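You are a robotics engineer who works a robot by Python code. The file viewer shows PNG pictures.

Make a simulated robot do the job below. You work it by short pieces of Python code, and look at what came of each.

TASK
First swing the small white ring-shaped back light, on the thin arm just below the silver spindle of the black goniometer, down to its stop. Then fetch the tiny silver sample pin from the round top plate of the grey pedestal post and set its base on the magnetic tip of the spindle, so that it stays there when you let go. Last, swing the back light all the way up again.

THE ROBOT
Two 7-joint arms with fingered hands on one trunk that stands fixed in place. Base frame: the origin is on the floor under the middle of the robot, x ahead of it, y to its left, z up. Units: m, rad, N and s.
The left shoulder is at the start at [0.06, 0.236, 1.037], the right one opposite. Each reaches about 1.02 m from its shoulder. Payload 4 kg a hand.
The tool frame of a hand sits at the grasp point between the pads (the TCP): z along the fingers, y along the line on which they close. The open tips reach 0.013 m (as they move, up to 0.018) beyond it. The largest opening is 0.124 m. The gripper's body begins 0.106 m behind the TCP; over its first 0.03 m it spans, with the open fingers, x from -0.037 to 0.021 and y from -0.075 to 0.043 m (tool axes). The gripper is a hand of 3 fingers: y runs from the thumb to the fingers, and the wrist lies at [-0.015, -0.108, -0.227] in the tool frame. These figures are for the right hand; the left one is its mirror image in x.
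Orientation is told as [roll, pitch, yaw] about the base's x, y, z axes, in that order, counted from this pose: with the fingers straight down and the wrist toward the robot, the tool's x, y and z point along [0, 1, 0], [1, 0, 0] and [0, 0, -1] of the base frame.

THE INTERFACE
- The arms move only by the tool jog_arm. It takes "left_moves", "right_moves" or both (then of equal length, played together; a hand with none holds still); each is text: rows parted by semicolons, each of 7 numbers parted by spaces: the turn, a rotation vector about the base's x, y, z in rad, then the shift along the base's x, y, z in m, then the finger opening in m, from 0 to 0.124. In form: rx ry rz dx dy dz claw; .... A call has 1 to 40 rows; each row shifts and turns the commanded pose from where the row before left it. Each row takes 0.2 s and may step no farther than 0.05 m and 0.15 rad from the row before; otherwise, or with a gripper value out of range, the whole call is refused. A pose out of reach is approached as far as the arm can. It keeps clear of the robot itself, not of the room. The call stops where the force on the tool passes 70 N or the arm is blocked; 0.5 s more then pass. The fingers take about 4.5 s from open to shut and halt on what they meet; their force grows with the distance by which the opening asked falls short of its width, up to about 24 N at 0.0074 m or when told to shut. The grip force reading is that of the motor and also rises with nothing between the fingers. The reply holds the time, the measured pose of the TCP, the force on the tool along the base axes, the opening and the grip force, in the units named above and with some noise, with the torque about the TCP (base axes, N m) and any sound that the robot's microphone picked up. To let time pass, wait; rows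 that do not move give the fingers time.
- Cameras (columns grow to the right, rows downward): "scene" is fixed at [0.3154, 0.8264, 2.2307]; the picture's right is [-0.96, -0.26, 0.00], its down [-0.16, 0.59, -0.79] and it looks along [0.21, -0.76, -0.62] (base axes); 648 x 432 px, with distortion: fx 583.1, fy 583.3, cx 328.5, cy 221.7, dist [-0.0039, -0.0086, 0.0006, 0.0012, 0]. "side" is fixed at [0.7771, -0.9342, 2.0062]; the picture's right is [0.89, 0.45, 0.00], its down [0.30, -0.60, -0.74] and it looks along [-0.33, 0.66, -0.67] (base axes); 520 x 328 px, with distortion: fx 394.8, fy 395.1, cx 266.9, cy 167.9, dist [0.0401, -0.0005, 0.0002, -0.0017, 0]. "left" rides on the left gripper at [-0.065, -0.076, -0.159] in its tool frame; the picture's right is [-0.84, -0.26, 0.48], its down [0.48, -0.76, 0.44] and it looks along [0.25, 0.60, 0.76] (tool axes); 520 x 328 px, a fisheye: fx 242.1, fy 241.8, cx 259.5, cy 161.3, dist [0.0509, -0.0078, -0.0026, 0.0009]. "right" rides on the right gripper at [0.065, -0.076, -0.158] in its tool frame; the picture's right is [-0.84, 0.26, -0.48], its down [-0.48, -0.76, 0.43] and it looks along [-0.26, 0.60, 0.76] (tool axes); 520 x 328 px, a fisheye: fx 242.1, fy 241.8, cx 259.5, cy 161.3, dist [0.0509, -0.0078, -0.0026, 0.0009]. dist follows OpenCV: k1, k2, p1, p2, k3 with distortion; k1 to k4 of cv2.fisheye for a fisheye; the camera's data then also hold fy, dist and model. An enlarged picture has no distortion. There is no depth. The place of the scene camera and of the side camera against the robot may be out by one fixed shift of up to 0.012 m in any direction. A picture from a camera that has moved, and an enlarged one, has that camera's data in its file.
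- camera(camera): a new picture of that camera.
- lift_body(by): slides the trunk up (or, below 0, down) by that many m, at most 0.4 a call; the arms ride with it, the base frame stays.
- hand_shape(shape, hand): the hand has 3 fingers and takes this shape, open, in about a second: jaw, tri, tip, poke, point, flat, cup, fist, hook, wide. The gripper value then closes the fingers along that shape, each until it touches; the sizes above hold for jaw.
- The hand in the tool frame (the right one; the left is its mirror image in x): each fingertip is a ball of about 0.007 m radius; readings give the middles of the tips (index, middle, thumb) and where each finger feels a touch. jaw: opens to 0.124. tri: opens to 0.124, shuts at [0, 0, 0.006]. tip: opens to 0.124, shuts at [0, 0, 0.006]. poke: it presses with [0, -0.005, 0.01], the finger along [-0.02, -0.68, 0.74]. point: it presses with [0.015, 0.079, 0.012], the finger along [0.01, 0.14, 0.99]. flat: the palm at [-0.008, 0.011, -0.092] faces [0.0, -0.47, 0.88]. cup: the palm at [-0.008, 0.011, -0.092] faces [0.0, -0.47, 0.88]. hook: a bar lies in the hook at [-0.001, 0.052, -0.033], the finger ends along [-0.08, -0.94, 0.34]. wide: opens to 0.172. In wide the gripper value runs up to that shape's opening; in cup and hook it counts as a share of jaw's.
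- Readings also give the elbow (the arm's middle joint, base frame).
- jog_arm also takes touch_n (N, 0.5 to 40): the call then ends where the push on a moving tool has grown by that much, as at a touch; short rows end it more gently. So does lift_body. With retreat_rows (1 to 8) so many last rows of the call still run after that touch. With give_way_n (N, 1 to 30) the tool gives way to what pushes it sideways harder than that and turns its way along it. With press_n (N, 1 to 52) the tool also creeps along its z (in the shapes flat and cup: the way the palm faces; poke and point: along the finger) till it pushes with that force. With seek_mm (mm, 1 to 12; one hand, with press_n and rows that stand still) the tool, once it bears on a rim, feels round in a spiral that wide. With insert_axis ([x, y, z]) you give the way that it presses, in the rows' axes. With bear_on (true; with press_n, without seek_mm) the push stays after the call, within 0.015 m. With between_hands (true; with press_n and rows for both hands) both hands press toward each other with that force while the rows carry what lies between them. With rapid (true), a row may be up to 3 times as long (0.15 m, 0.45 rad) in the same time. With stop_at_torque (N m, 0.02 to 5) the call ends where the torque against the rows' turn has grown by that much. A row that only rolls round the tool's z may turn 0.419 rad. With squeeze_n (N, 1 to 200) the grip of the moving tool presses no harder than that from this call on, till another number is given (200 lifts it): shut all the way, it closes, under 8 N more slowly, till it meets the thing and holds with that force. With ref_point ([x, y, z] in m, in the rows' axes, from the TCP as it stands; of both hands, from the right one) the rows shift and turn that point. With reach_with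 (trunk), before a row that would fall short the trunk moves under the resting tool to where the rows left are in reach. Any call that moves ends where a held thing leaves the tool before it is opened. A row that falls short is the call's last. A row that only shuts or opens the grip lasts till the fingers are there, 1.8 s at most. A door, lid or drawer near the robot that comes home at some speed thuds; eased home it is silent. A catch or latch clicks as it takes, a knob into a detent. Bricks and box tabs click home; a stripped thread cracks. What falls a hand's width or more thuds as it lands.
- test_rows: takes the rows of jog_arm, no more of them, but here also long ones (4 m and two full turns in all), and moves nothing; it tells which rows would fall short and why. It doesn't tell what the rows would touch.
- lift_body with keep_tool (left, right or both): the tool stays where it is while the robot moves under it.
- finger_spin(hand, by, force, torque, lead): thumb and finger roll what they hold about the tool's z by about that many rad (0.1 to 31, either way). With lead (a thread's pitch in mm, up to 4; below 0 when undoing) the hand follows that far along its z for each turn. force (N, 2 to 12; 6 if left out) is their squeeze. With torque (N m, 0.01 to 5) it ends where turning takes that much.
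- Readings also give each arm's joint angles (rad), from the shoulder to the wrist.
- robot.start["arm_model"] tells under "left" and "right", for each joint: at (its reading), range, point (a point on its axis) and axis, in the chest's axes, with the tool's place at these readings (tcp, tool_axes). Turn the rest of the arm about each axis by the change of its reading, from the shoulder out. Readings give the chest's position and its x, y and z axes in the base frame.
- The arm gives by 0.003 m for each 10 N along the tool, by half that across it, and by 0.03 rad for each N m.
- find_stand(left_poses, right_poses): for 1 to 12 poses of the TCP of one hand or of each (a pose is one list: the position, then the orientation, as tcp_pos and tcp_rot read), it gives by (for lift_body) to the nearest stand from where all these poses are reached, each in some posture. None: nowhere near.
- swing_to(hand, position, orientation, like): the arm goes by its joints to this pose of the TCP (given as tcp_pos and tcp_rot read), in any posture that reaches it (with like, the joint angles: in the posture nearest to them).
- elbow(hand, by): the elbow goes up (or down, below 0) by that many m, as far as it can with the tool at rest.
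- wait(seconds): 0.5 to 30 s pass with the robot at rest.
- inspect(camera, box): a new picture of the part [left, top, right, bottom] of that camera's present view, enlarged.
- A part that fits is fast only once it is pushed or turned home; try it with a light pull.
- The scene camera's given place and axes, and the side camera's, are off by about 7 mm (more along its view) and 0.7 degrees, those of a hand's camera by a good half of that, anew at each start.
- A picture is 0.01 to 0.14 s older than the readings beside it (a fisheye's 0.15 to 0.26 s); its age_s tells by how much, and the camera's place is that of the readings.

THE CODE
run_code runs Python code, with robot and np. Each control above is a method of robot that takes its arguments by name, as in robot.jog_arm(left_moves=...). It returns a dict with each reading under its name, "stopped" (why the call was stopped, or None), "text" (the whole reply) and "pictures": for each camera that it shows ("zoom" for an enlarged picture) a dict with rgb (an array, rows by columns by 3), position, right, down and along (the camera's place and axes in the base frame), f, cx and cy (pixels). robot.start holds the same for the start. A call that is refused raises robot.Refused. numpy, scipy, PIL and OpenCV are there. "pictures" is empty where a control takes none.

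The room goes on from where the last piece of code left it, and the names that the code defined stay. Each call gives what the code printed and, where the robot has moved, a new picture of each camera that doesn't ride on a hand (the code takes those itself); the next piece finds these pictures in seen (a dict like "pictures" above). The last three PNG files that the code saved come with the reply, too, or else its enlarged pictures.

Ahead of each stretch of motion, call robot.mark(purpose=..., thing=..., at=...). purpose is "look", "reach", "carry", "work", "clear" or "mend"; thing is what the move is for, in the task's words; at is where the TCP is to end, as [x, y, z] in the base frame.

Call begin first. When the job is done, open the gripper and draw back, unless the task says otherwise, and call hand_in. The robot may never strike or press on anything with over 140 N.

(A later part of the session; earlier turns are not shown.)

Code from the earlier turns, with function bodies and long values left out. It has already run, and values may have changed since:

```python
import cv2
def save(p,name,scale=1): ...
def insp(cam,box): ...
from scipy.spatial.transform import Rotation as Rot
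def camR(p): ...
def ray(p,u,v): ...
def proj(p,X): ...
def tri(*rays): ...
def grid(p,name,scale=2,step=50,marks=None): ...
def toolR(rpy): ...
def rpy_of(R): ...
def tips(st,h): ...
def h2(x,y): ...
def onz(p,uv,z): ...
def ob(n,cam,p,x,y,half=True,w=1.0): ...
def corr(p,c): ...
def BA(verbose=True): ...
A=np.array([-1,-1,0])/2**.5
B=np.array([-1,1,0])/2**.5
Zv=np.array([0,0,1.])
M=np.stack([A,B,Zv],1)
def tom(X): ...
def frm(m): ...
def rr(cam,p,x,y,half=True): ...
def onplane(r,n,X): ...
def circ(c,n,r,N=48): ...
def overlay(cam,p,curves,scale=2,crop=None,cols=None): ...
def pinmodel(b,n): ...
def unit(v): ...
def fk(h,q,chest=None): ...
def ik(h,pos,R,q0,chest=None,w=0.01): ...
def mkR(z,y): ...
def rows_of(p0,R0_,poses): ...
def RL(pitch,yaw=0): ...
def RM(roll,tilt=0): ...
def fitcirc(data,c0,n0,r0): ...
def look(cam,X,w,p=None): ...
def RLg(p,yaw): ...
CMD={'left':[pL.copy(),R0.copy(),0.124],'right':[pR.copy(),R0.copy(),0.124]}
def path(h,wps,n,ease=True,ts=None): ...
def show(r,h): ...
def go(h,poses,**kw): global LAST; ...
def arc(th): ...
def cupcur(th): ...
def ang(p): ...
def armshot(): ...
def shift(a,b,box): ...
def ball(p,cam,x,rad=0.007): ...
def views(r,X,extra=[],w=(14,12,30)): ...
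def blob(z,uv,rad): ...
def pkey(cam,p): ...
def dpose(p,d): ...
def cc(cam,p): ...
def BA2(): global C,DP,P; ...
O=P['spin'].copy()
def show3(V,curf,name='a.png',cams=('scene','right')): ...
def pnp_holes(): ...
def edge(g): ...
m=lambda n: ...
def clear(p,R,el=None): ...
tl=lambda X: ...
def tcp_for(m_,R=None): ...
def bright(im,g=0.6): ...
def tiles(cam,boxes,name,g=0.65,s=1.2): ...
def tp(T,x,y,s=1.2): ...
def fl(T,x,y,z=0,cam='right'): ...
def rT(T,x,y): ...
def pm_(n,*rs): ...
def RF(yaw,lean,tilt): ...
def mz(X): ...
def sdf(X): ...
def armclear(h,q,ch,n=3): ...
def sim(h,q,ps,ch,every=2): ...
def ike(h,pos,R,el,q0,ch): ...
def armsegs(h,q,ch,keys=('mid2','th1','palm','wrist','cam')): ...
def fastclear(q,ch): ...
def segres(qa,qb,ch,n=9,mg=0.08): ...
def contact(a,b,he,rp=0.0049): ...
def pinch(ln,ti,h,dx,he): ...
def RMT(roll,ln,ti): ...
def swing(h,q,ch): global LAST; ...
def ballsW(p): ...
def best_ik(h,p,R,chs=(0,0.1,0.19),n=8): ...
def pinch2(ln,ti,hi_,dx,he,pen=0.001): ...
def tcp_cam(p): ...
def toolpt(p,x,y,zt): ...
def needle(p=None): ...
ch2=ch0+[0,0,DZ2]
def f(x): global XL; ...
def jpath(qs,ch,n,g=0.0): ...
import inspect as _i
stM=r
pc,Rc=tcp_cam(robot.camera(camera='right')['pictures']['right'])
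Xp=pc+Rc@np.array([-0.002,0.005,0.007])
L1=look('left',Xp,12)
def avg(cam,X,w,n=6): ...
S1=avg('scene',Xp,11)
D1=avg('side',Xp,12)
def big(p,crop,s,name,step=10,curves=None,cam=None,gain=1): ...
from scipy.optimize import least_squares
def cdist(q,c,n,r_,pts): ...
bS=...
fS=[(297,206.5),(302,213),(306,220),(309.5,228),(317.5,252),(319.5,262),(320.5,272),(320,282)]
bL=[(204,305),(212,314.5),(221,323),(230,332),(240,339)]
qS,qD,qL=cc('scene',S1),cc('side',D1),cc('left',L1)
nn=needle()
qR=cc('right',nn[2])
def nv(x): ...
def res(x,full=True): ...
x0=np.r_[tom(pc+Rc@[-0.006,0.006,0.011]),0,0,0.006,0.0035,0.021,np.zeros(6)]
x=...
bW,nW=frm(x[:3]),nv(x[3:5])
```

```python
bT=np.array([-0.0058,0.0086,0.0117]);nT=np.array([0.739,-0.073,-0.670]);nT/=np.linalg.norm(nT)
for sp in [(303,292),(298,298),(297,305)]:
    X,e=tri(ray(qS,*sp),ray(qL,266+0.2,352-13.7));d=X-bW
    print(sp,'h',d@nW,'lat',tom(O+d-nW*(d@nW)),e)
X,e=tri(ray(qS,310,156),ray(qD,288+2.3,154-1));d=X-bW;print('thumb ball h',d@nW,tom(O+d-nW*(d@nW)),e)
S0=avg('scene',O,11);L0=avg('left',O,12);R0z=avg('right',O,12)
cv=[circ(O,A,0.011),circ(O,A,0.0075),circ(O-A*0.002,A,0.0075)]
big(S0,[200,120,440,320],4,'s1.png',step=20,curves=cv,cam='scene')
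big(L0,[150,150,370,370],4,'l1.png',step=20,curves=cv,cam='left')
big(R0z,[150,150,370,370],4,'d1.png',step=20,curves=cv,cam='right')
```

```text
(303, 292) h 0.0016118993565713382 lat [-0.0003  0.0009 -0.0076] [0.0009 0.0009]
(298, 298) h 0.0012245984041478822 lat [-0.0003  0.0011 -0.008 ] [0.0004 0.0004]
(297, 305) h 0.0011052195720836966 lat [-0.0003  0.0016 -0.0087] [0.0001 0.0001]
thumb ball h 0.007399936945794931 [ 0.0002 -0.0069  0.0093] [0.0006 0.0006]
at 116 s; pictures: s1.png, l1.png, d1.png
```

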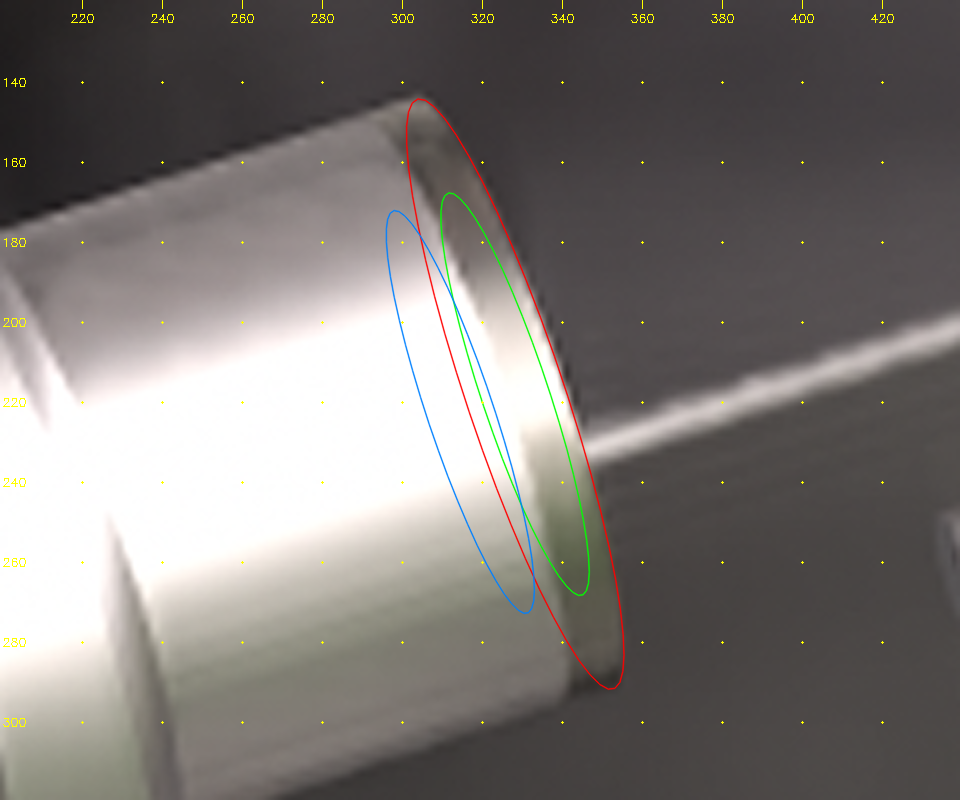

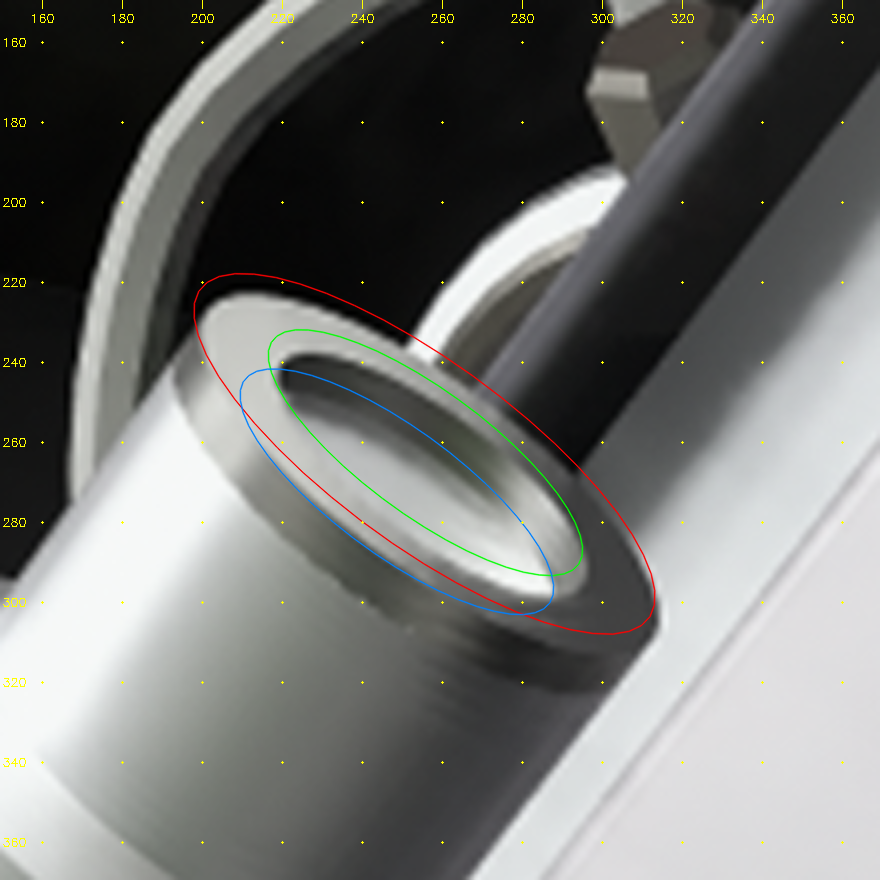

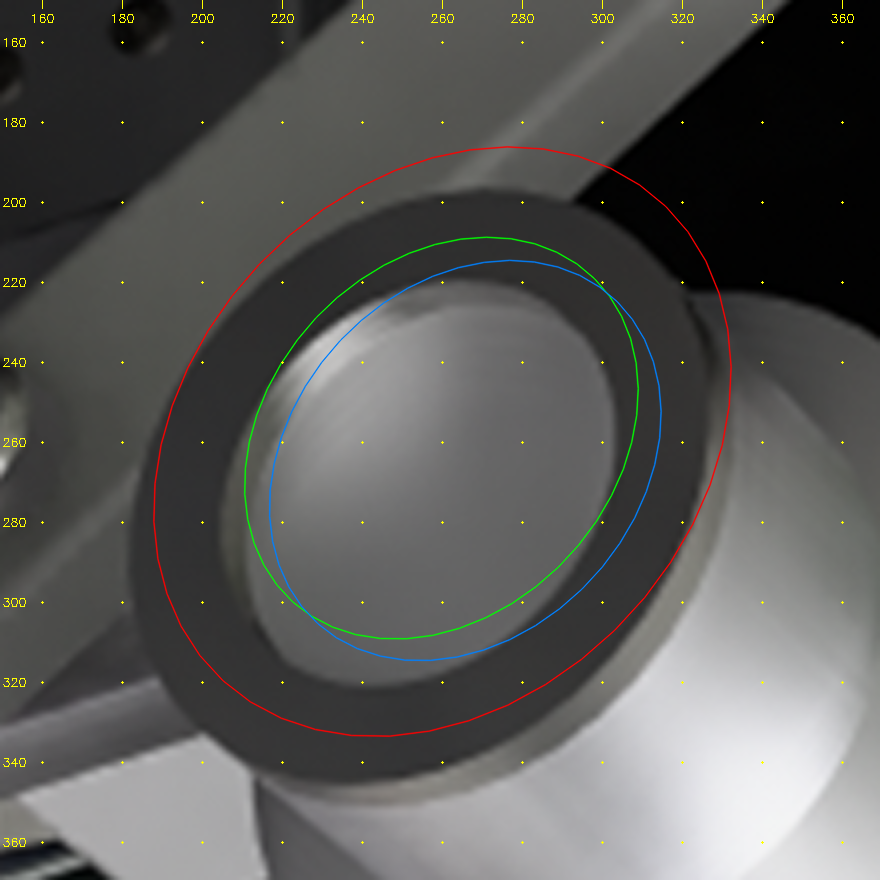

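```python
def align(R,n_t,roll=0):
    n=R@n_t;ax=np.cross(n,A);R2=Rot.from_rotvec(ax/np.linalg.norm(ax)*np.arcsin(np.linalg.norm(ax))).as_matrix()@R
    return Rot.from_rotvec(A*np.radians(roll)).as_matrix()@R2
qnow=np.array(stM['right_joint angles'])
for ro in(-15,-10,-5,0,5,10):
    Rf=align(Rc,nT,ro);print('roll',ro,'tool y in m',np.round(Rf[:,1]@M,2),'z',np.round(Rf[:,2]@M,2))
    for a in (0.015,0.006,-0.002):
        p=O+A*a-Rf@bT;q,e=ik('right',p,Rf,qnow,ch2)
        print('  ',a,clear(p,Rf,fk('right',q,ch2)[2][3]),np.round(q,2),round(e,4))
```

```text
roll -15 tool y in m [-0.07  0.64 -0.77] z [-0.67 -0.6  -0.44]
   0.015 [(0.0063, 'th2', 'nozzle'), (0.0082, 'th1', 'nozzle'), (0.0157, 'th3', 'clamp'), (0.0158, 'th3', 'nozzle')] [-0.27  0.9   0.34  0.51  2.7  -1.29  0.66] 0.0007
   0.006 [(0.0079, 'th2', 'nozzle'), (0.0119, 'th1', 'nozzle'), (0.0124, 'th3', 'nozzle'), (0.016, 'th3', 'clamp')] [-0.29  0.97  0.35  0.37  2.69 -1.34  0.64] 0.0015
   -0.002 [(0.0104, 'th2', 'nozzle'), (0.0109, 'th3', 'nozzle'), (0.0162, 'th1', 'nozzle'), (0.017, 'th3', 'clamp')] [-0.32  1.04  0.35  0.24  2.67 -1.4   0.62] 0.0087
roll -10 tool y in m [-0.07  0.57 -0.82] z [-0.67 -0.64 -0.38]
   0.015 [(0.008, 'th2', 'nozzle'), (0.0088, 'th1', 'nozzle'), (0.0187, 'th3', 'nozzle'), (0.0202, 'th3', 'clamp')] [-0.27  0.83  0.31  0.67  2.66 -1.17  0.68] 0.0004
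   0.006 [(0.0098, 'th2', 'nozzle'), (0.013, 'th1', 'nozzle'), (0.0155, 'th3', 'nozzle'), (0.0207, 'th3', 'clamp')] [-0.29  0.88  0.31  0.59  2.65 -1.2   0.67] 0.0005
   -0.002 [(0.0126, 'th2', 'nozzle'), (0.0141, 'th3', 'nozzle'), (0.0174, 'th1', 'nozzle'), (0.0219, 'th3', 'clamp')] [-0.3   0.92  0.31  0.5   2.65 -1.24  0.66] 0.0007
roll -5 tool y in m [-0.07  0.5  -0.87] z [-0.67 -0.67 -0.33]
   0.015 [(0.0093, 'th1', 'nozzle'), (0.0098, 'th2', 'nozzle'), (0.0215, 'th3', 'nozzle'), (0.024, 'mid2', 'nozzle')] [-0.28  0.78  0.27  0.79  2.61 -1.07  0.7 ] 0.0002
   0.006 [(0.0116, 'th2', 'nozzle'), (0.0139, 'th1', 'nozzle'), (0.0186, 'th3', 'nozzle'), (0.0241, 'idx3', 'btip')] [-0.3   0.82  0.27  0.72  2.6  -1.1   0.7 ] 0.0003
   -0.002 [(0.0146, 'th2', 'nozzle'), (0.0173, 'th3', 'nozzle'), (0.0186, 'th1', 'nozzle'), (0.0244, 'idx3', 'btip')] [-0.31  0.86  0.27  0.66  2.6  -1.12  0.69] 0.0004
roll 0 tool y in m [-0.07  0.42 -0.91] z [-0.67 -0.69 -0.27]
   0.015 [(0.0097, 'th1', 'nozzle'), (0.0115, 'th2', 'nozzle'), (0.022, 'idx3', 'btip'), (0.0225, 'idx2', 'btip')] [-0.3   0.74  0.23  0.89  2.54 -0.99  0.73] 0.0001
   0.006 [(0.0133, 'th2', 'nozzle'), (0.0147, 'th1', 'nozzle'), (0.0204, 'idx3', 'btip'), (0.0209, 'idx2', 'btip')] [-0.31  0.78  0.23  0.83  2.54 -1.01  0.72] 0.0002
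   -0.002 [(0.0165, 'th2', 'nozzle'), (0.0197, 'th1', 'nozzle'), (0.0203, 'th3', 'nozzle'), (0.0208, 'idx3', 'btip')] [-0.32  0.81  0.23  0.78  2.54 -1.03  0.72] 0.0002
roll 5 tool y in m [-0.07  0.34 -0.94] z [-0.67 -0.71 -0.21]
   0.015 [(0.01, 'th1', 'nozzle'), (0.0133, 'th2', 'nozzle'), (0.0187, 'idx3', 'btip'), (0.0192, 'idx2', 'btip')] [-0.33  0.71  0.19  0.97  2.47 -0.91  0.77] 0.0001
   0.006 [(0.015, 'th2', 'nozzle'), (0.0154, 'th1', 'nozzle'), (0.017, 'idx3', 'btip'), (0.0175, 'idx2', 'btip')] [-0.34  0.74  0.19  0.92  2.47 -0.93  0.76] 0.0001
   -0.002 [(0.0174, 'idx3', 'btip'), (0.0179, 'idx2', 'btip'), (0.0182, 'th2', 'nozzle'), (0.0206, 'th1', 'nozzle')] [-0.35  0.77  0.19  0.88  2.47 -0.94  0.75] 0.0001
roll 10 tool y in m [-0.07  0.26 -0.96] z [-0.67 -0.73 -0.14]
   0.015 [(0.0103, 'th1', 'nozzle'), (0.0151, 'th2', 'nozzle'), (0.0158, 'idx3', 'btip'), (0.0163, 'idx2', 'btip')] [-0.36  0.69  0.15  1.05  2.39 -0.84  0.82] 0.0
   0.006 [(0.014, 'idx3', 'btip'), (0.0145, 'idx2', 'btip'), (0.016, 'th1', 'nozzle'), (0.0167, 'th2', 'nozzle')] [-0.37  0.72  0.15  1.01  2.39 -0.85  0.81] 0.0
   -0.002 [(0.0144, 'idx3', 'btip'), (0.0149, 'idx2', 'btip'), (0.0197, 'th2', 'nozzle'), (0.0215, 'th1', 'nozzle')] [-0.37  0.75  0.15  0.96  2.39 -0.87  0.8 ] 0.0001
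at 116 s; pictures: none, as the robot has not moved
```

```python
Rf=align(Rc,nT,3)
dR=CMD['right'][1]@Rc.T;dp=CMD['right'][0]-pc
def cmdpose(m,R=None):
    R=Rf if R is None else R
    return (frm(m)-R@bT+dp,dR@R,0.0)
from scipy.spatial.transform import Slerp
m0=tom(pc+Rc@bT);m1=np.array([0.016,0.022,0.004]);m2=np.array([0.005,0,0])
sl=Slerp([0,1],Rot.from_matrix([Rc,Rf]));ps=[]
N=14
for i in range(1,N+1):
    s_=0.5-0.5*np.cos(np.pi*i/N);m=(1-s_)**2*m0+2*s_*(1-s_)*m1+s_*s_*m2
    ps.append(cmdpose(m,sl(s_).as_matrix()))
cl=[clear(p,R)[0] for p,R,g in ps];print(cl)
if min(cl)[0]>0.011:
    r=go('right',ps);show(r,'right');print(needle()[:2])
    S2=avg('scene',O+A*0.005,11);L2=avg('left',O+A*0.005,12);R2=avg('right',O,12)
    save(S2,'s1.png',2);save(L2,'l1.png',2);save(R2,'d1.png',2)
```

```text
[(0.0428, 'th1', 'clamp'), (0.0409, 'th1', 'clamp'), (0.0384, 'th1', 'clamp'), (0.0327, 'th1', 'nozzle'), (0.0259, 'th1', 'nozzle'), (0.0201, 'th1', 'nozzle'), (0.0161, 'th1', 'nozzle'), (0.0143, 'th1', 'nozzle'), (0.0142, 'th1', 'nozzle'), (0.015, 'th1', 'nozzle'), (0.0156, 'th1', 'nozzle'), (0.0158, 'th1', 'nozzle'), (0.0152, 'th2', 'nozzle'), (0.015, 'th2', 'nozzle')]
t 119.0 stopped None
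 pos [ 0.8715 -0.0586  1.4058] m [0.0187 0.0018 0.0078] rot [-0.92, 1.183, 2.159] cmd [ 0.8722 -0.0585  1.4061] [-0.9279  1.1836  2.1503]
  right_contact_force [0.1, -0.1, 0.6]
  right_moment [-0.01, 0.01, -0.04]
  right_finger_gap 0.0085
  right_grip_force 2.8
  right_shape tip
  right_fingertips [[0.0009, 0.015, 0.0049], [-0.0101, -0.0079, -0.064], [-0.0002, -0.0054, 0.0067]]
  right_touch [[0.0005, 0.0096, 0.0056], None, [-0.0014, 0.0032, 0.0053]]
  right_joint angles [-0.323, 0.75, 0.222, 0.902, 2.487, -0.953, 0.754]
  right_elbow [0.3416, -0.2296, 1.4921]
  right joints allow a turn about the tool's z of [1.92, -6.283]
  trunk travel left (down, up) [-0.57, 0.02]
  chest position [0.0036, 0.0004, 1.2059]
t 119.0 stopped None
 pos [ 0.8715 -0.0586  1.4058] m [0.0187 0.0018 0.0078] rot [-0.92, 1.183, 2.159] cmd [ 0.8722 -0.0585  1.4061] [-0.9279  1.1836  2.1503]
  right_contact_force [0.1, -0.1, 0.6]
  right_moment [-0.01, 0.01, -0.04]
  right_finger_gap 0.0085
  right_grip_force 2.8
  right_shape tip
  right_fingertips [[0.0009, 0.015, 0.0049], [-0.0101, -0.0079, -0.064], [-0.0002, -0.0054, 0.0067]]
  right_touch [[0.0005, 0.0096, 0.0056], None, [-0.0014, 0.0032, 0.0053]]
  right_joint angles [-0.323, 0.75, 0.222, 0.902, 2.487, -0.953, 0.754]
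  right_elbow [0.3416, -0.2296, 1.4921]
  right joints allow a turn about the tool's z of [1.92, -6.283]
  trunk travel left (down, up) [-0.57, 0.02]
  chest position [0.0036, 0.0004, 1.2059]
(array([264.5218, 266.6815]), 34.0)
at 119 s; pictures: scene, side, s1.png, l1.png, d1.png
```

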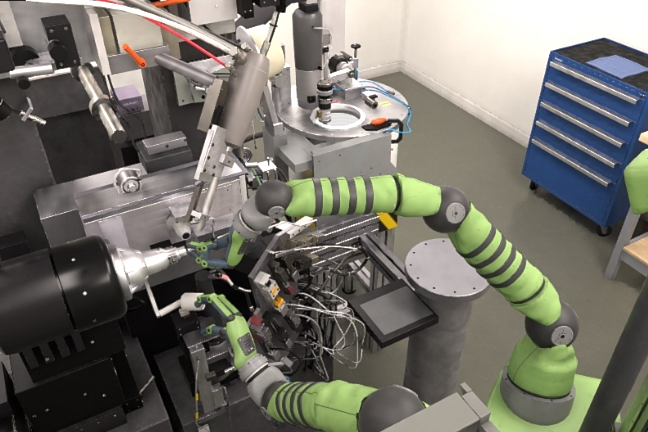

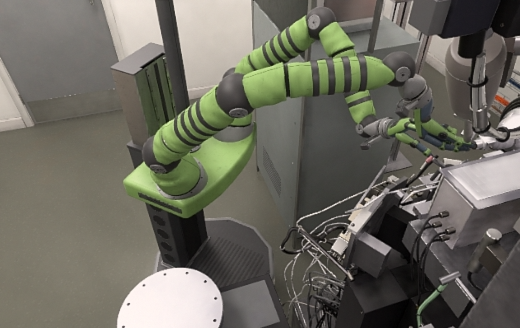

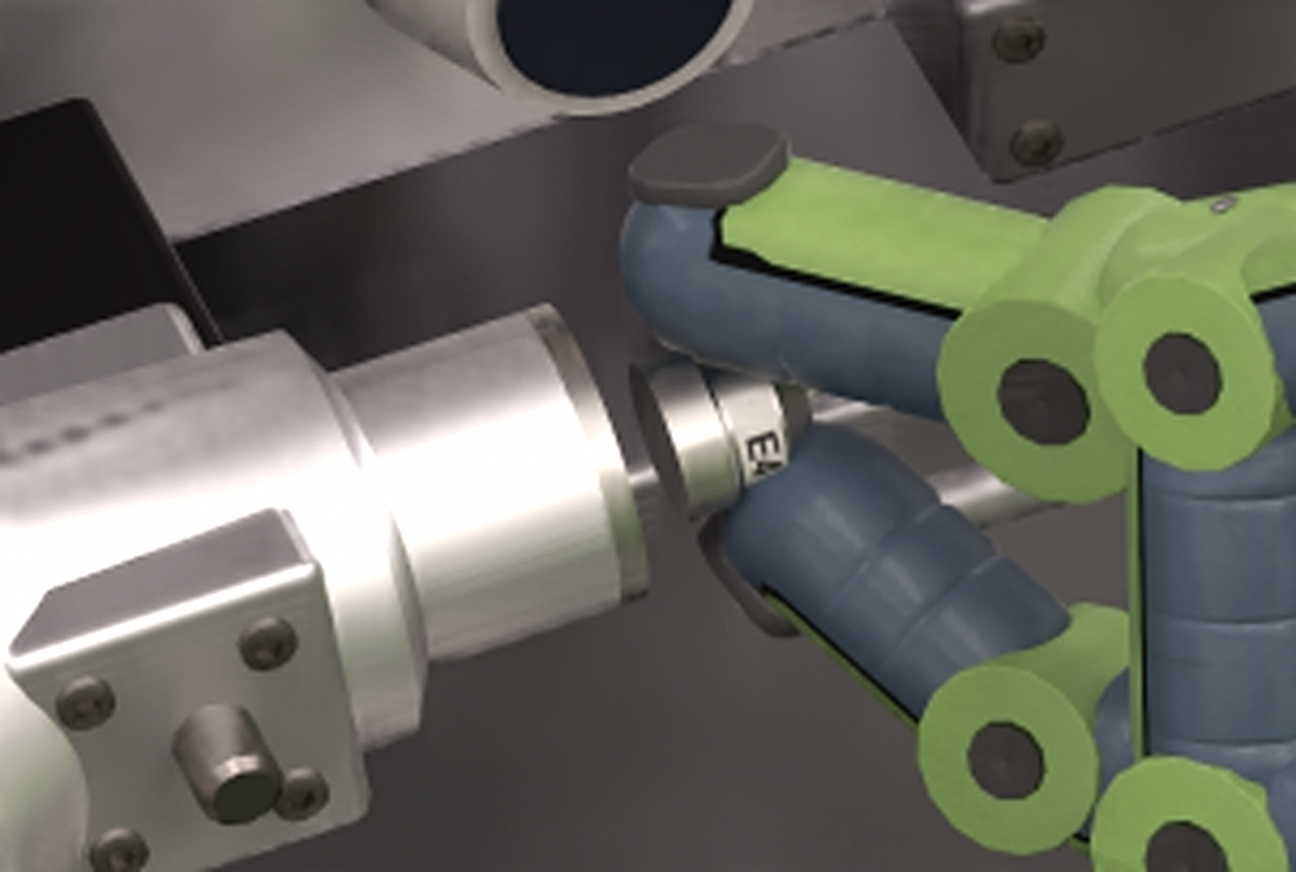

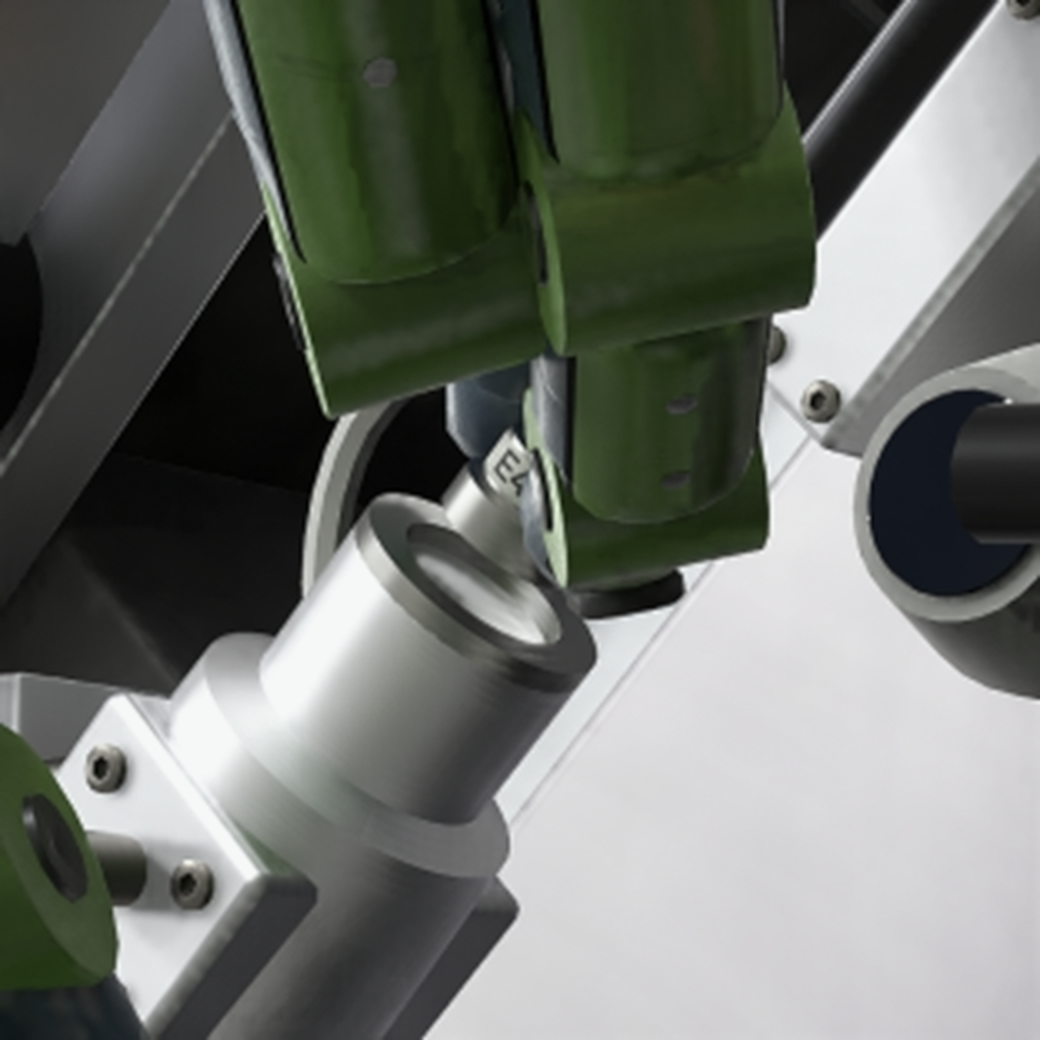

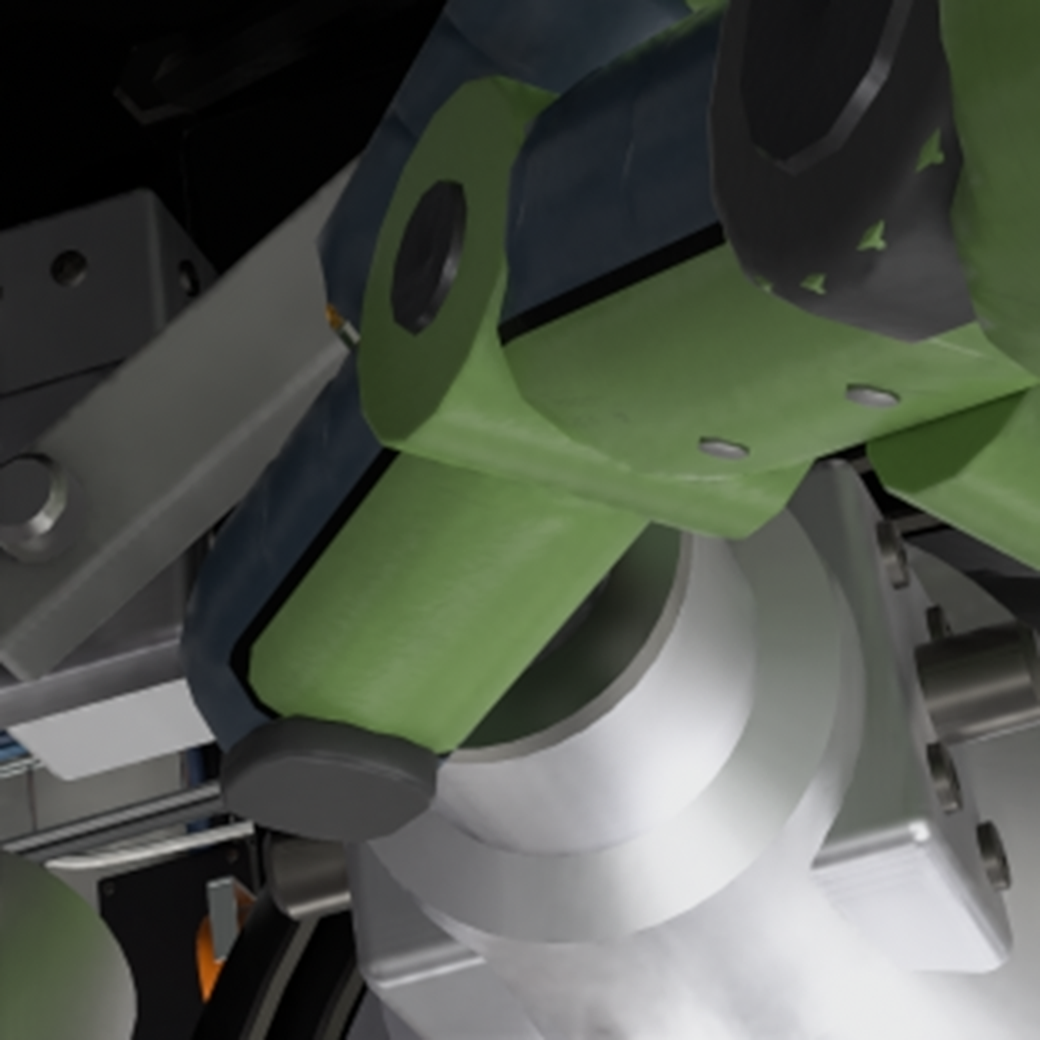

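```python
stP=r
big(S2,[245,140,415,310],6,'s1.png',gain=1.3)
big(L2,[165,205,315,355],7,'l1.png',gain=1.2)
```

```text
at 119 s; pictures: s1.png, l1.png
```

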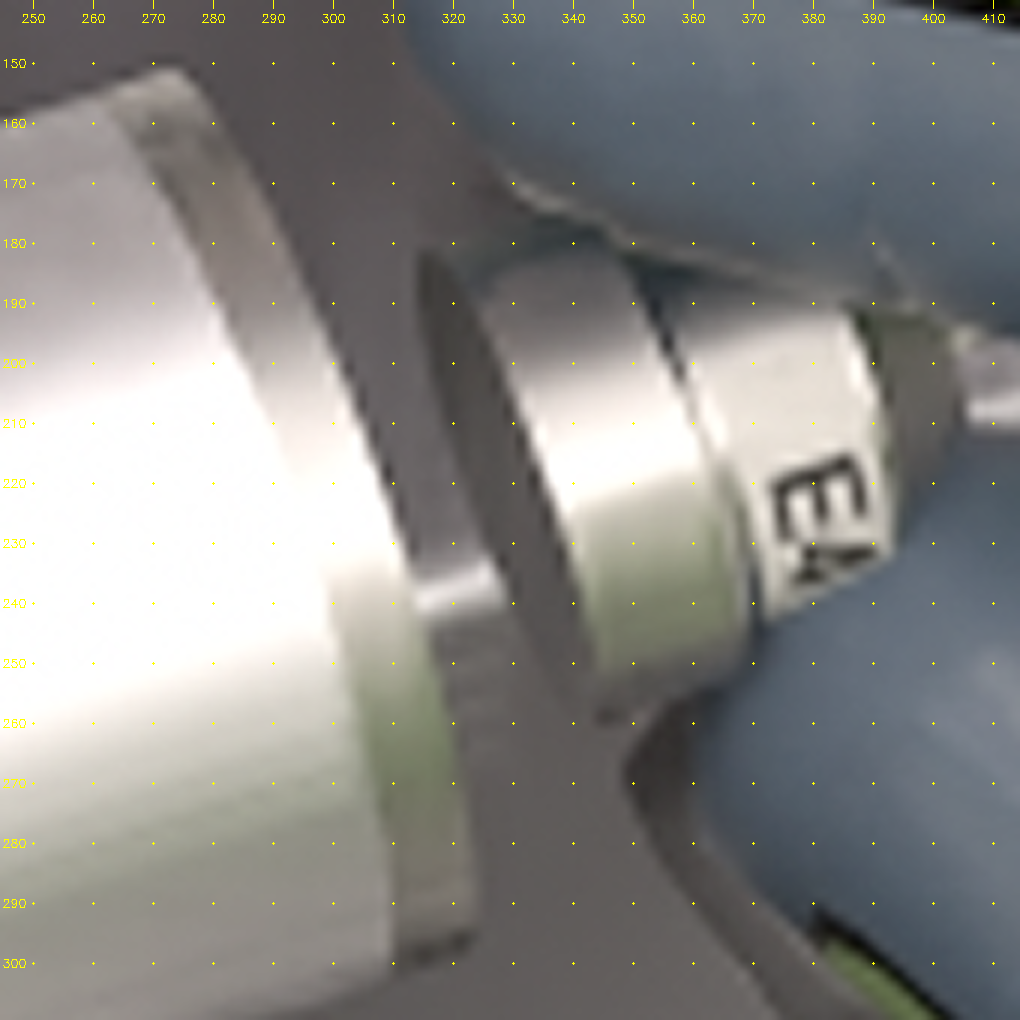

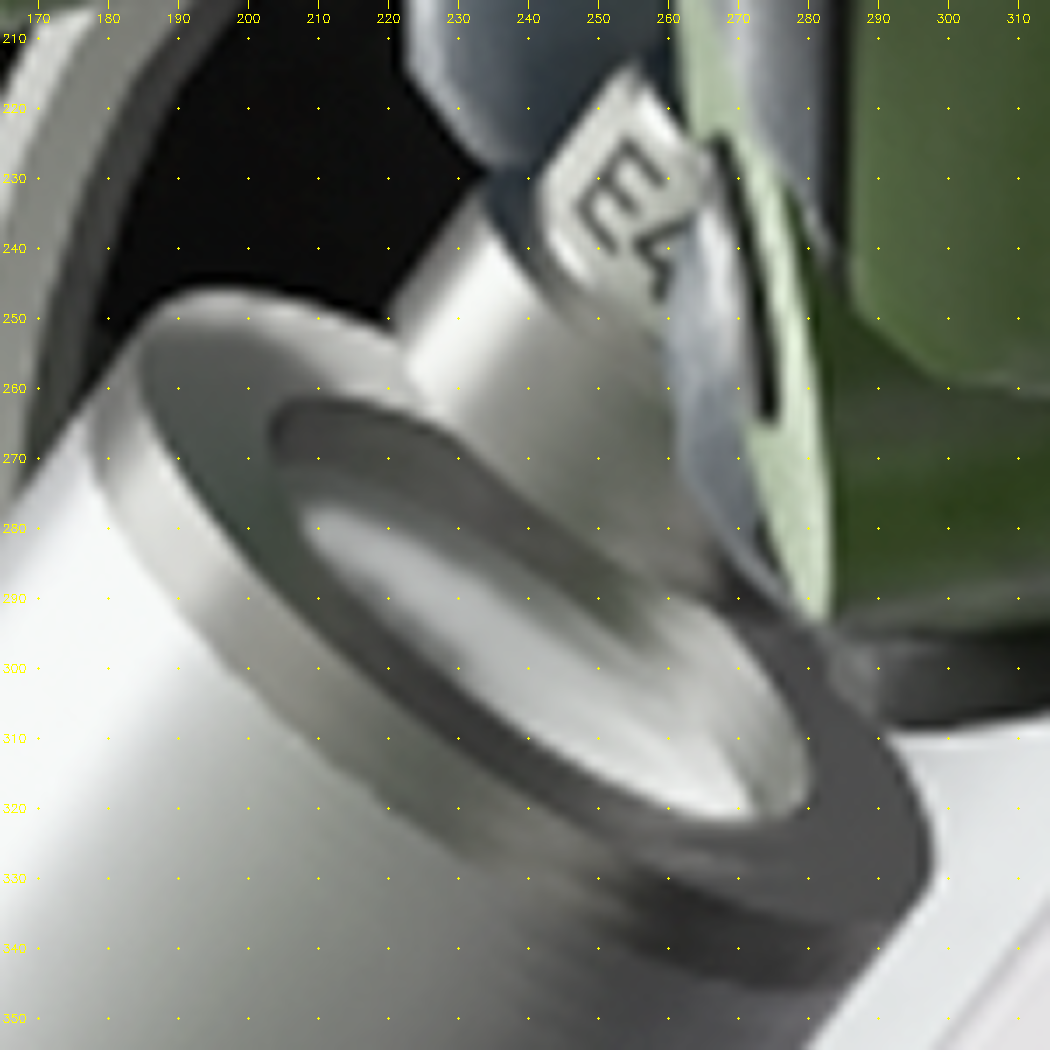

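```python
qS,qL=cc('scene',S2),cc('left',L2)
ringS=[(273.5,150.8),(279,155.5),(287,169),(294,184),(301,200),(309,220),(313,233),(317,248),(320,262),(322.5,275),(324,288),(323,295.5)]
pinS=[(316.5,180.7),(314,185),(314.5,192),(317.5,206),(321,218),(326.5,233),(329.5,240),(343,258.5),(346,259.8),(321,185),(326,194),(331,206),(336,218),(340,230),(343,242),(344.7,252)]
pinS2=[(350,185),(356,198),(362,212),(366,226),(368.5,238)]
ringLo=[(196,245.8),(208,248),(219,252),(184.3,257),(188,268),(198,282),(210,295),(225,308.5),(240,319),(255,328),(270,334),(285,336),(298,326),(296,317),(292.5,310.5)]
ringLi=[(203,267),(210,261.3),(220,263),(208,280),(220,293.5),(235,306),(250,315.5),(265,321),(275,321.5),(280,315),(277,305),(270,295)]
pinL=[(220.3,250),(222.5,256.5),(229,266),(258,287.5),(265,290)]
pinL2=[(233.5,232),(235.5,238),(241,246)]
def res2(x):
    b=frm(x[:3]);n=nv(x[3:5]);oS,oL=x[5:7],x[7:9];ro,ri=x[9:11]
    return np.concatenate([cdist(qS,O,A,ro,np.array(ringS)-oS),cdist(qL,O,A,ro,np.array(ringLo)-oL),cdist(qL,O,A,ri,np.array(ringLi)-oL),
      cdist(qS,b,n,0.006,np.array(pinS)-oS),cdist(qS,b+n*0.0035,n,0.006,np.array(pinS2)-oS),cdist(qL,b,n,0.006,np.array(pinL)-oL),cdist(qL,b+n*0.0035,n,0.006,np.array(pinL2)-oL)])
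s=least_squares(res2,[0.005,0,0,0,0,0,0,1,5,0.011,0.0075],x_scale=[1e-3]*3+[.05]*2+[3]*4+[1e-4]*2);print(np.round(s.x,4),np.round(s.fun,1))
xP=s.x
pcs=[tcp_cam(robot.camera(camera='right')['pictures']['right']) for i in range(5)]
print([np.round(tom(p+R@bT),4) for p,R in pcs])
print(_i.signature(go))
```

```text
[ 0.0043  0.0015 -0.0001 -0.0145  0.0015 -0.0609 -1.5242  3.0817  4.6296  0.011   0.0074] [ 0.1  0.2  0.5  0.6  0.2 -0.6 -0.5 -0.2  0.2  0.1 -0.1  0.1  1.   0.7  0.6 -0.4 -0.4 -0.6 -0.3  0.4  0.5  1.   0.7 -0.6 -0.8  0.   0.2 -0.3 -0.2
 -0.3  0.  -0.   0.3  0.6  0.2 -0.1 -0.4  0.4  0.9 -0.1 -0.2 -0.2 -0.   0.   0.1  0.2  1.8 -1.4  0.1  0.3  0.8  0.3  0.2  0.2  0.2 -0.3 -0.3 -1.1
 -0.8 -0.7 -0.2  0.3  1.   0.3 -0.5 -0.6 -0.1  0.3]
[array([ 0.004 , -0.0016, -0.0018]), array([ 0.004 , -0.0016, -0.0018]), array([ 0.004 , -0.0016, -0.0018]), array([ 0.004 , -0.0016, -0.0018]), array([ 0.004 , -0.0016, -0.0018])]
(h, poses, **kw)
at 119 s; pictures: none, as the robot has not moved
```

```python
def step(dm,n=3,g=0.0,**kw):
    p0,R0_=CMD['right'][0].copy(),CMD['right'][1].copy();d=np.array(dm)@M.T
    return go('right',[(p0+d*(i/n),R0_,g) for i in range(1,n+1)],**kw)
r=step([-0.0028,-0.0015,0.0001],3)
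print(needle()[:2])
S3=avg('scene',O+A*0.005,11);L3=avg('left',O+A*0.005,12)
big(S3,[245,140,415,310],6,'s1.png',gain=1.3)
big(L3,[165,205,315,355],7,'l1.png',gain=1.2)
```

```text
t 119.9 stopped None
 pos [ 0.8761 -0.0578  1.4045] m [ 0.0149 -0.0009  0.0065] rot [-0.922, 1.183, 2.157] cmd [ 0.8752 -0.0576  1.4062] [-0.9279  1.1836  2.1503]
  right_contact_force [1.2, -0.5, -0.5]
  right_moment [0.0, -0.04, -0.01]
  right_finger_gap 0.0085
  right_grip_force 2.6
  right_shape tip
  right_fingertips [[0.0009, 0.015, 0.0049], [-0.0101, -0.0079, -0.064], [-0.0002, -0.0054, 0.0067]]
  right_touch [[0.0004, 0.0101, 0.0057], None, [-0.0012, 0.003, 0.0054]]
  right_joint angles [-0.323, 0.759, 0.223, 0.883, 2.487, -0.962, 0.749]
  right_elbow [0.3429, -0.2322, 1.4889]
  right joints allow a turn about the tool's z of [1.92, -6.283]
  trunk travel left (down, up) [-0.57, 0.02]
  chest position [0.0036, 0.0005, 1.2059]
(array([264.5684, 266.6847]), 36.7)
at 120 s; pictures: scene, side, s1.png, l1.png
```

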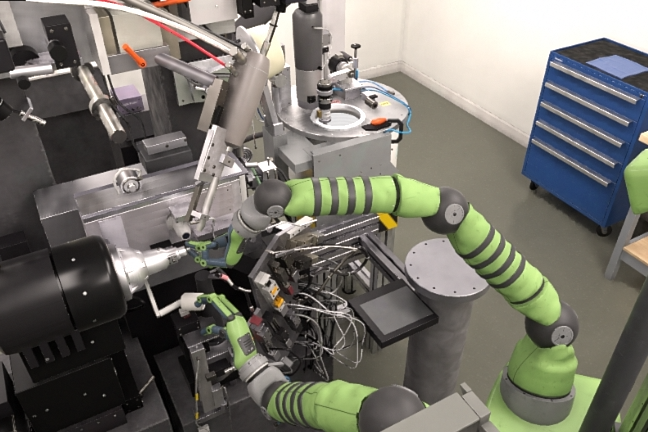

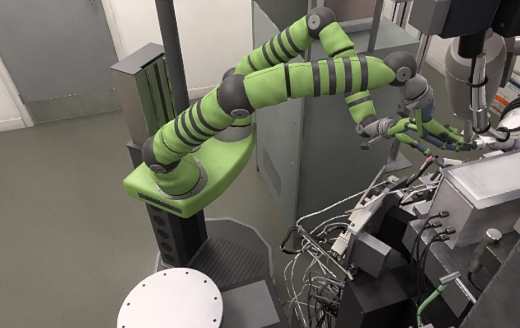

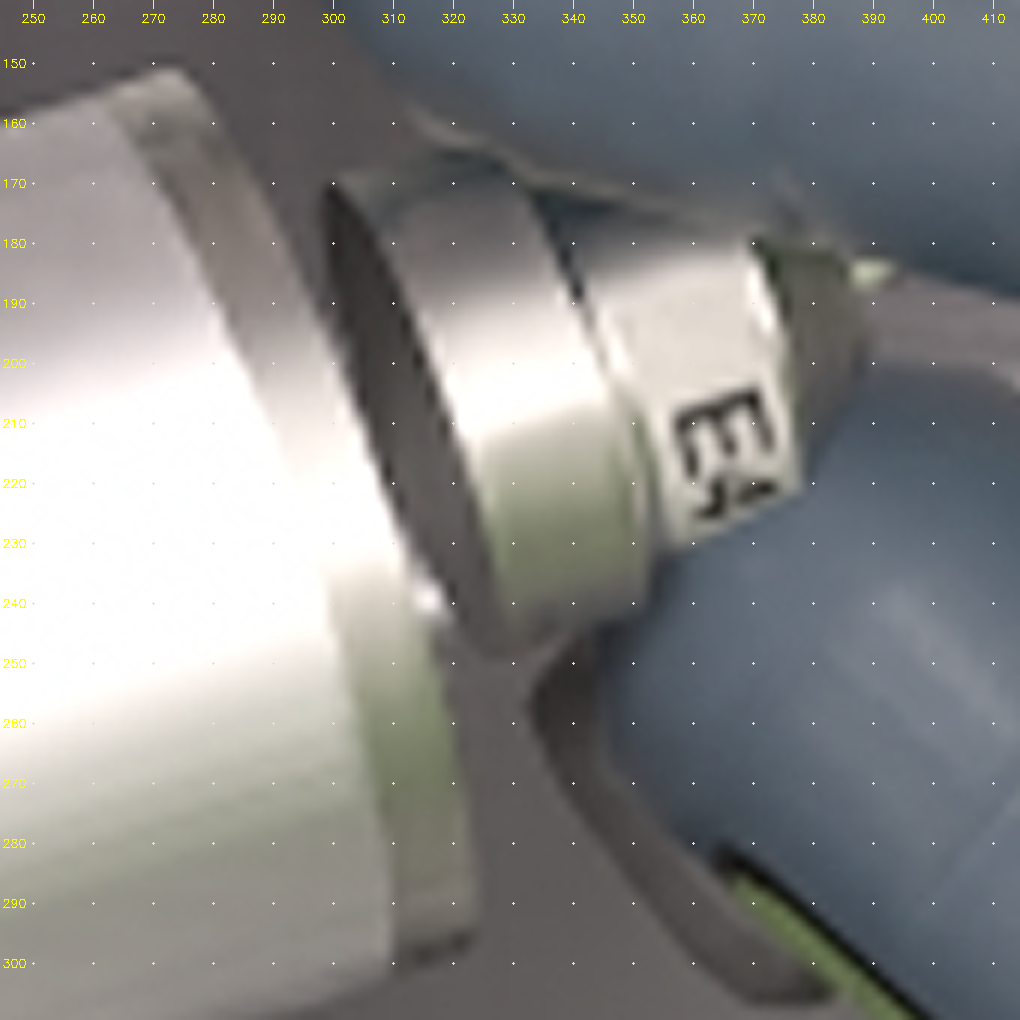

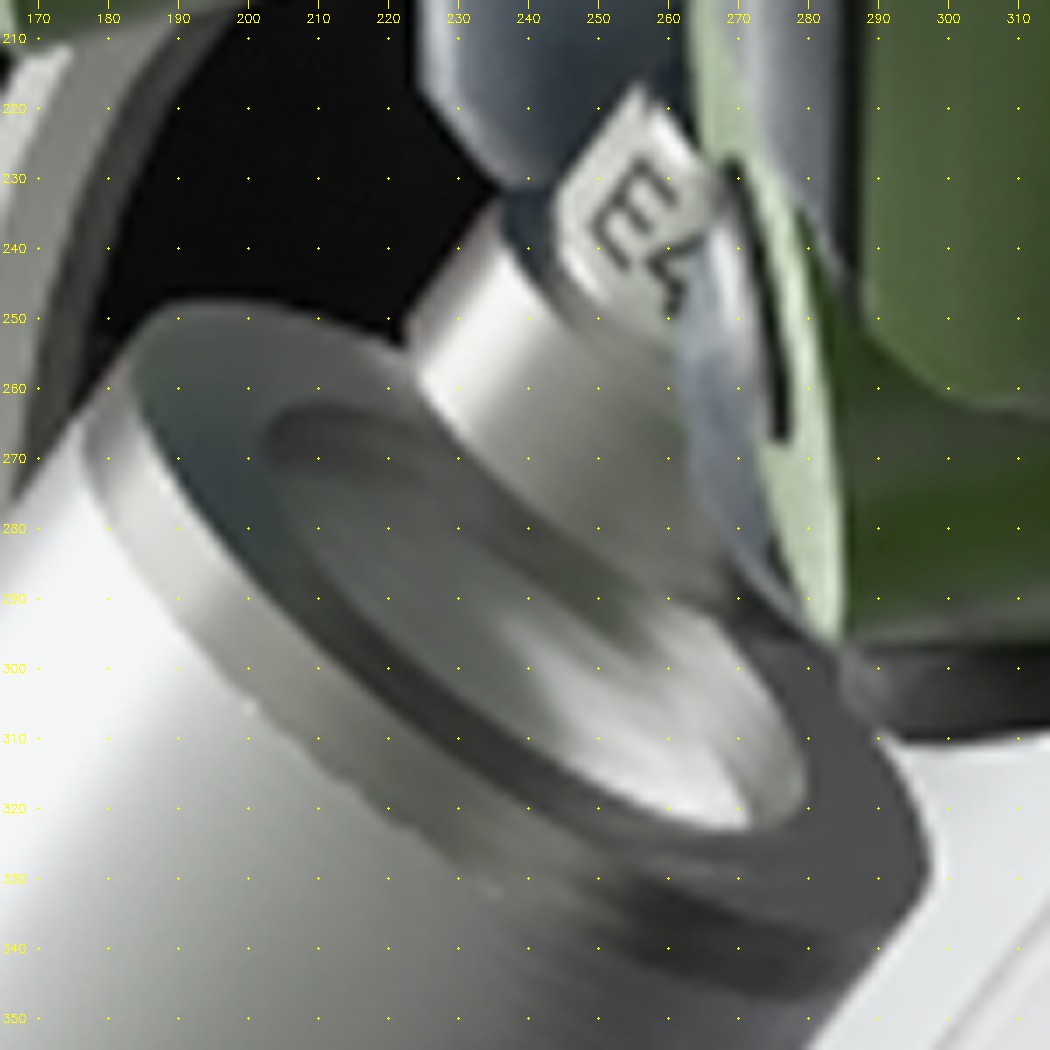

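```python
def tm(a,b,box,rad=45):
    g=lambda im:cv2.GaussianBlur(cv2.cvtColor(im,cv2.COLOR_RGB2GRAY).astype(np.float32),(0,0),0.7)
    a,b=g(a),g(b);t=a[box[1]:box[3],box[0]:box[2]];s=b[box[1]-rad:box[3]+rad,box[0]-rad:box[2]+rad]
    m=cv2.matchTemplate(s,t,cv2.TM_CCOEFF_NORMED);y,x=np.unravel_index(m.argmax(),m.shape)
    sp=lambda l,c,r_:0.5*(l-r_)/(l-2*c+r_)
    return np.array([x-rad+sp(*m[y,x-1:x+2]),y-rad+sp(*m[y-1:y+2,x])]),round(float(m.max()),2)
def pinnow(Sx,Lx):
    ds,c1=tm(S2['rgb'],Sx['rgb'],[370,210,394,241],70);dr,c2=tm(S2['rgb'],Sx['rgb'],[80,300,180,380],10)
    dl,c3=tm(L2['rgb'],Lx['rgb'],[243,221,263,248],60);dlr,c4=tm(L2['rgb'],Lx['rgb'],[120,300,300,440],20)
    X0=frm(xP[:3])+A*0.006
    f=lambda d:np.r_[proj(qS,X0+d@M.T)-proj(qS,X0)-(ds-dr),proj(qL,X0+d@M.T)-proj(qL,X0)-(dl-dlr)]
    s=least_squares(f,np.zeros(3),x_scale=1e-3)
    print(ds,dr,dl,dlr,(c1,c2,c3,c4),'res',np.round(s.fun,1));print('pin base (mm)',np.round((xP[:3]+s.x)*1000,2))
    return xP[:3]+s.x
mP=pinnow(S3,L3)
S3b=avg('scene',O+A*0.005,11);L3b=avg('left',O+A*0.005,12);mP=pinnow(S3b,L3b)
```

```text
[-15.947  -11.0794] [ 0.0053 -0.0018] [1.9188 2.692 ] [-0.5413  1.1063] (0.98, 1.0, 0.99, 1.0) res [ 1.7 -1.4 -0.9  2.3]
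pin base (mm) [ 3.17 -0.9   0.97]
[-15.947  -11.0791] [ 0.0043 -0.0015] [1.9171 2.6907] [-0.5421  1.1069] (0.98, 1.0, 0.99, 1.0) res [ 1.7 -1.4 -0.9  2.3]
pin base (mm) [ 3.17 -0.9   0.97]
at 120 s; pictures: 463_zoom.png, 464_zoom.png, 465_zoom.png
```

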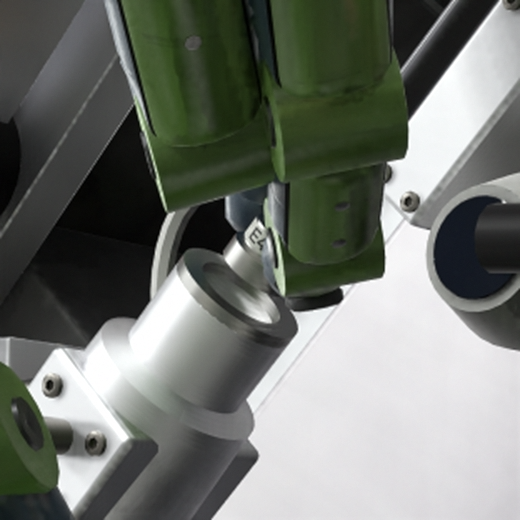

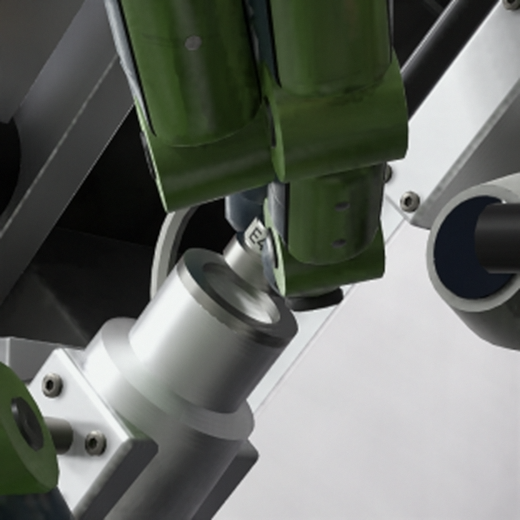

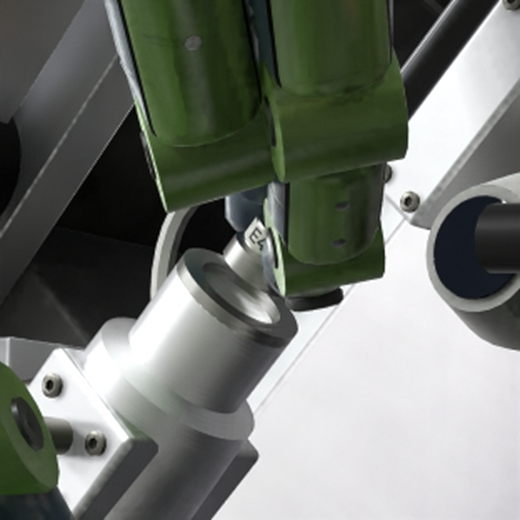

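```python
r=robot.wait(seconds=0.5);print(r['right_contact_force'],r['right_tcp_pos'],tom(r['right_tcp_pos']),r['right_joint angles'])
F0=np.array(r['right_contact_force'])
def shots():
    return avg('scene',O+A*0.005,11,2),avg('left',O+A*0.005,12,2)
S3,L3=shots();mP=pinnow(S3,L3)
def two(Sx,Lx,name='s1.png'):
    a=cv2.resize(Sx['rgb'][110:330,230:450],None,fx=3,fy=3,interpolation=cv2.INTER_CUBIC);b=cv2.resize(Lx['rgb'][160:380,140:360],None,fx=3,fy=3,interpolation=cv2.INTER_CUBIC)
    save(np.hstack([a,b]),name)
two(S3,L3)
```

```text
[0.2, -0.4, 0.3] [0.876, -0.0578, 1.4043] [ 0.015  -0.0008  0.0063] [-0.323, 0.759, 0.223, 0.883, 2.487, -0.96, 0.749]
[-16.8842  -8.6587] [-0.0048  0.0012] [0.2672 7.2456] [-0.7171  0.6468] (0.98, 1.0, 0.98, 0.99) res [ 0.5 -0.4 -0.3  0.7]
pin base (mm) [ 2.75 -0.76  0.62]
at 120 s; pictures: scene, side, s1.png
```

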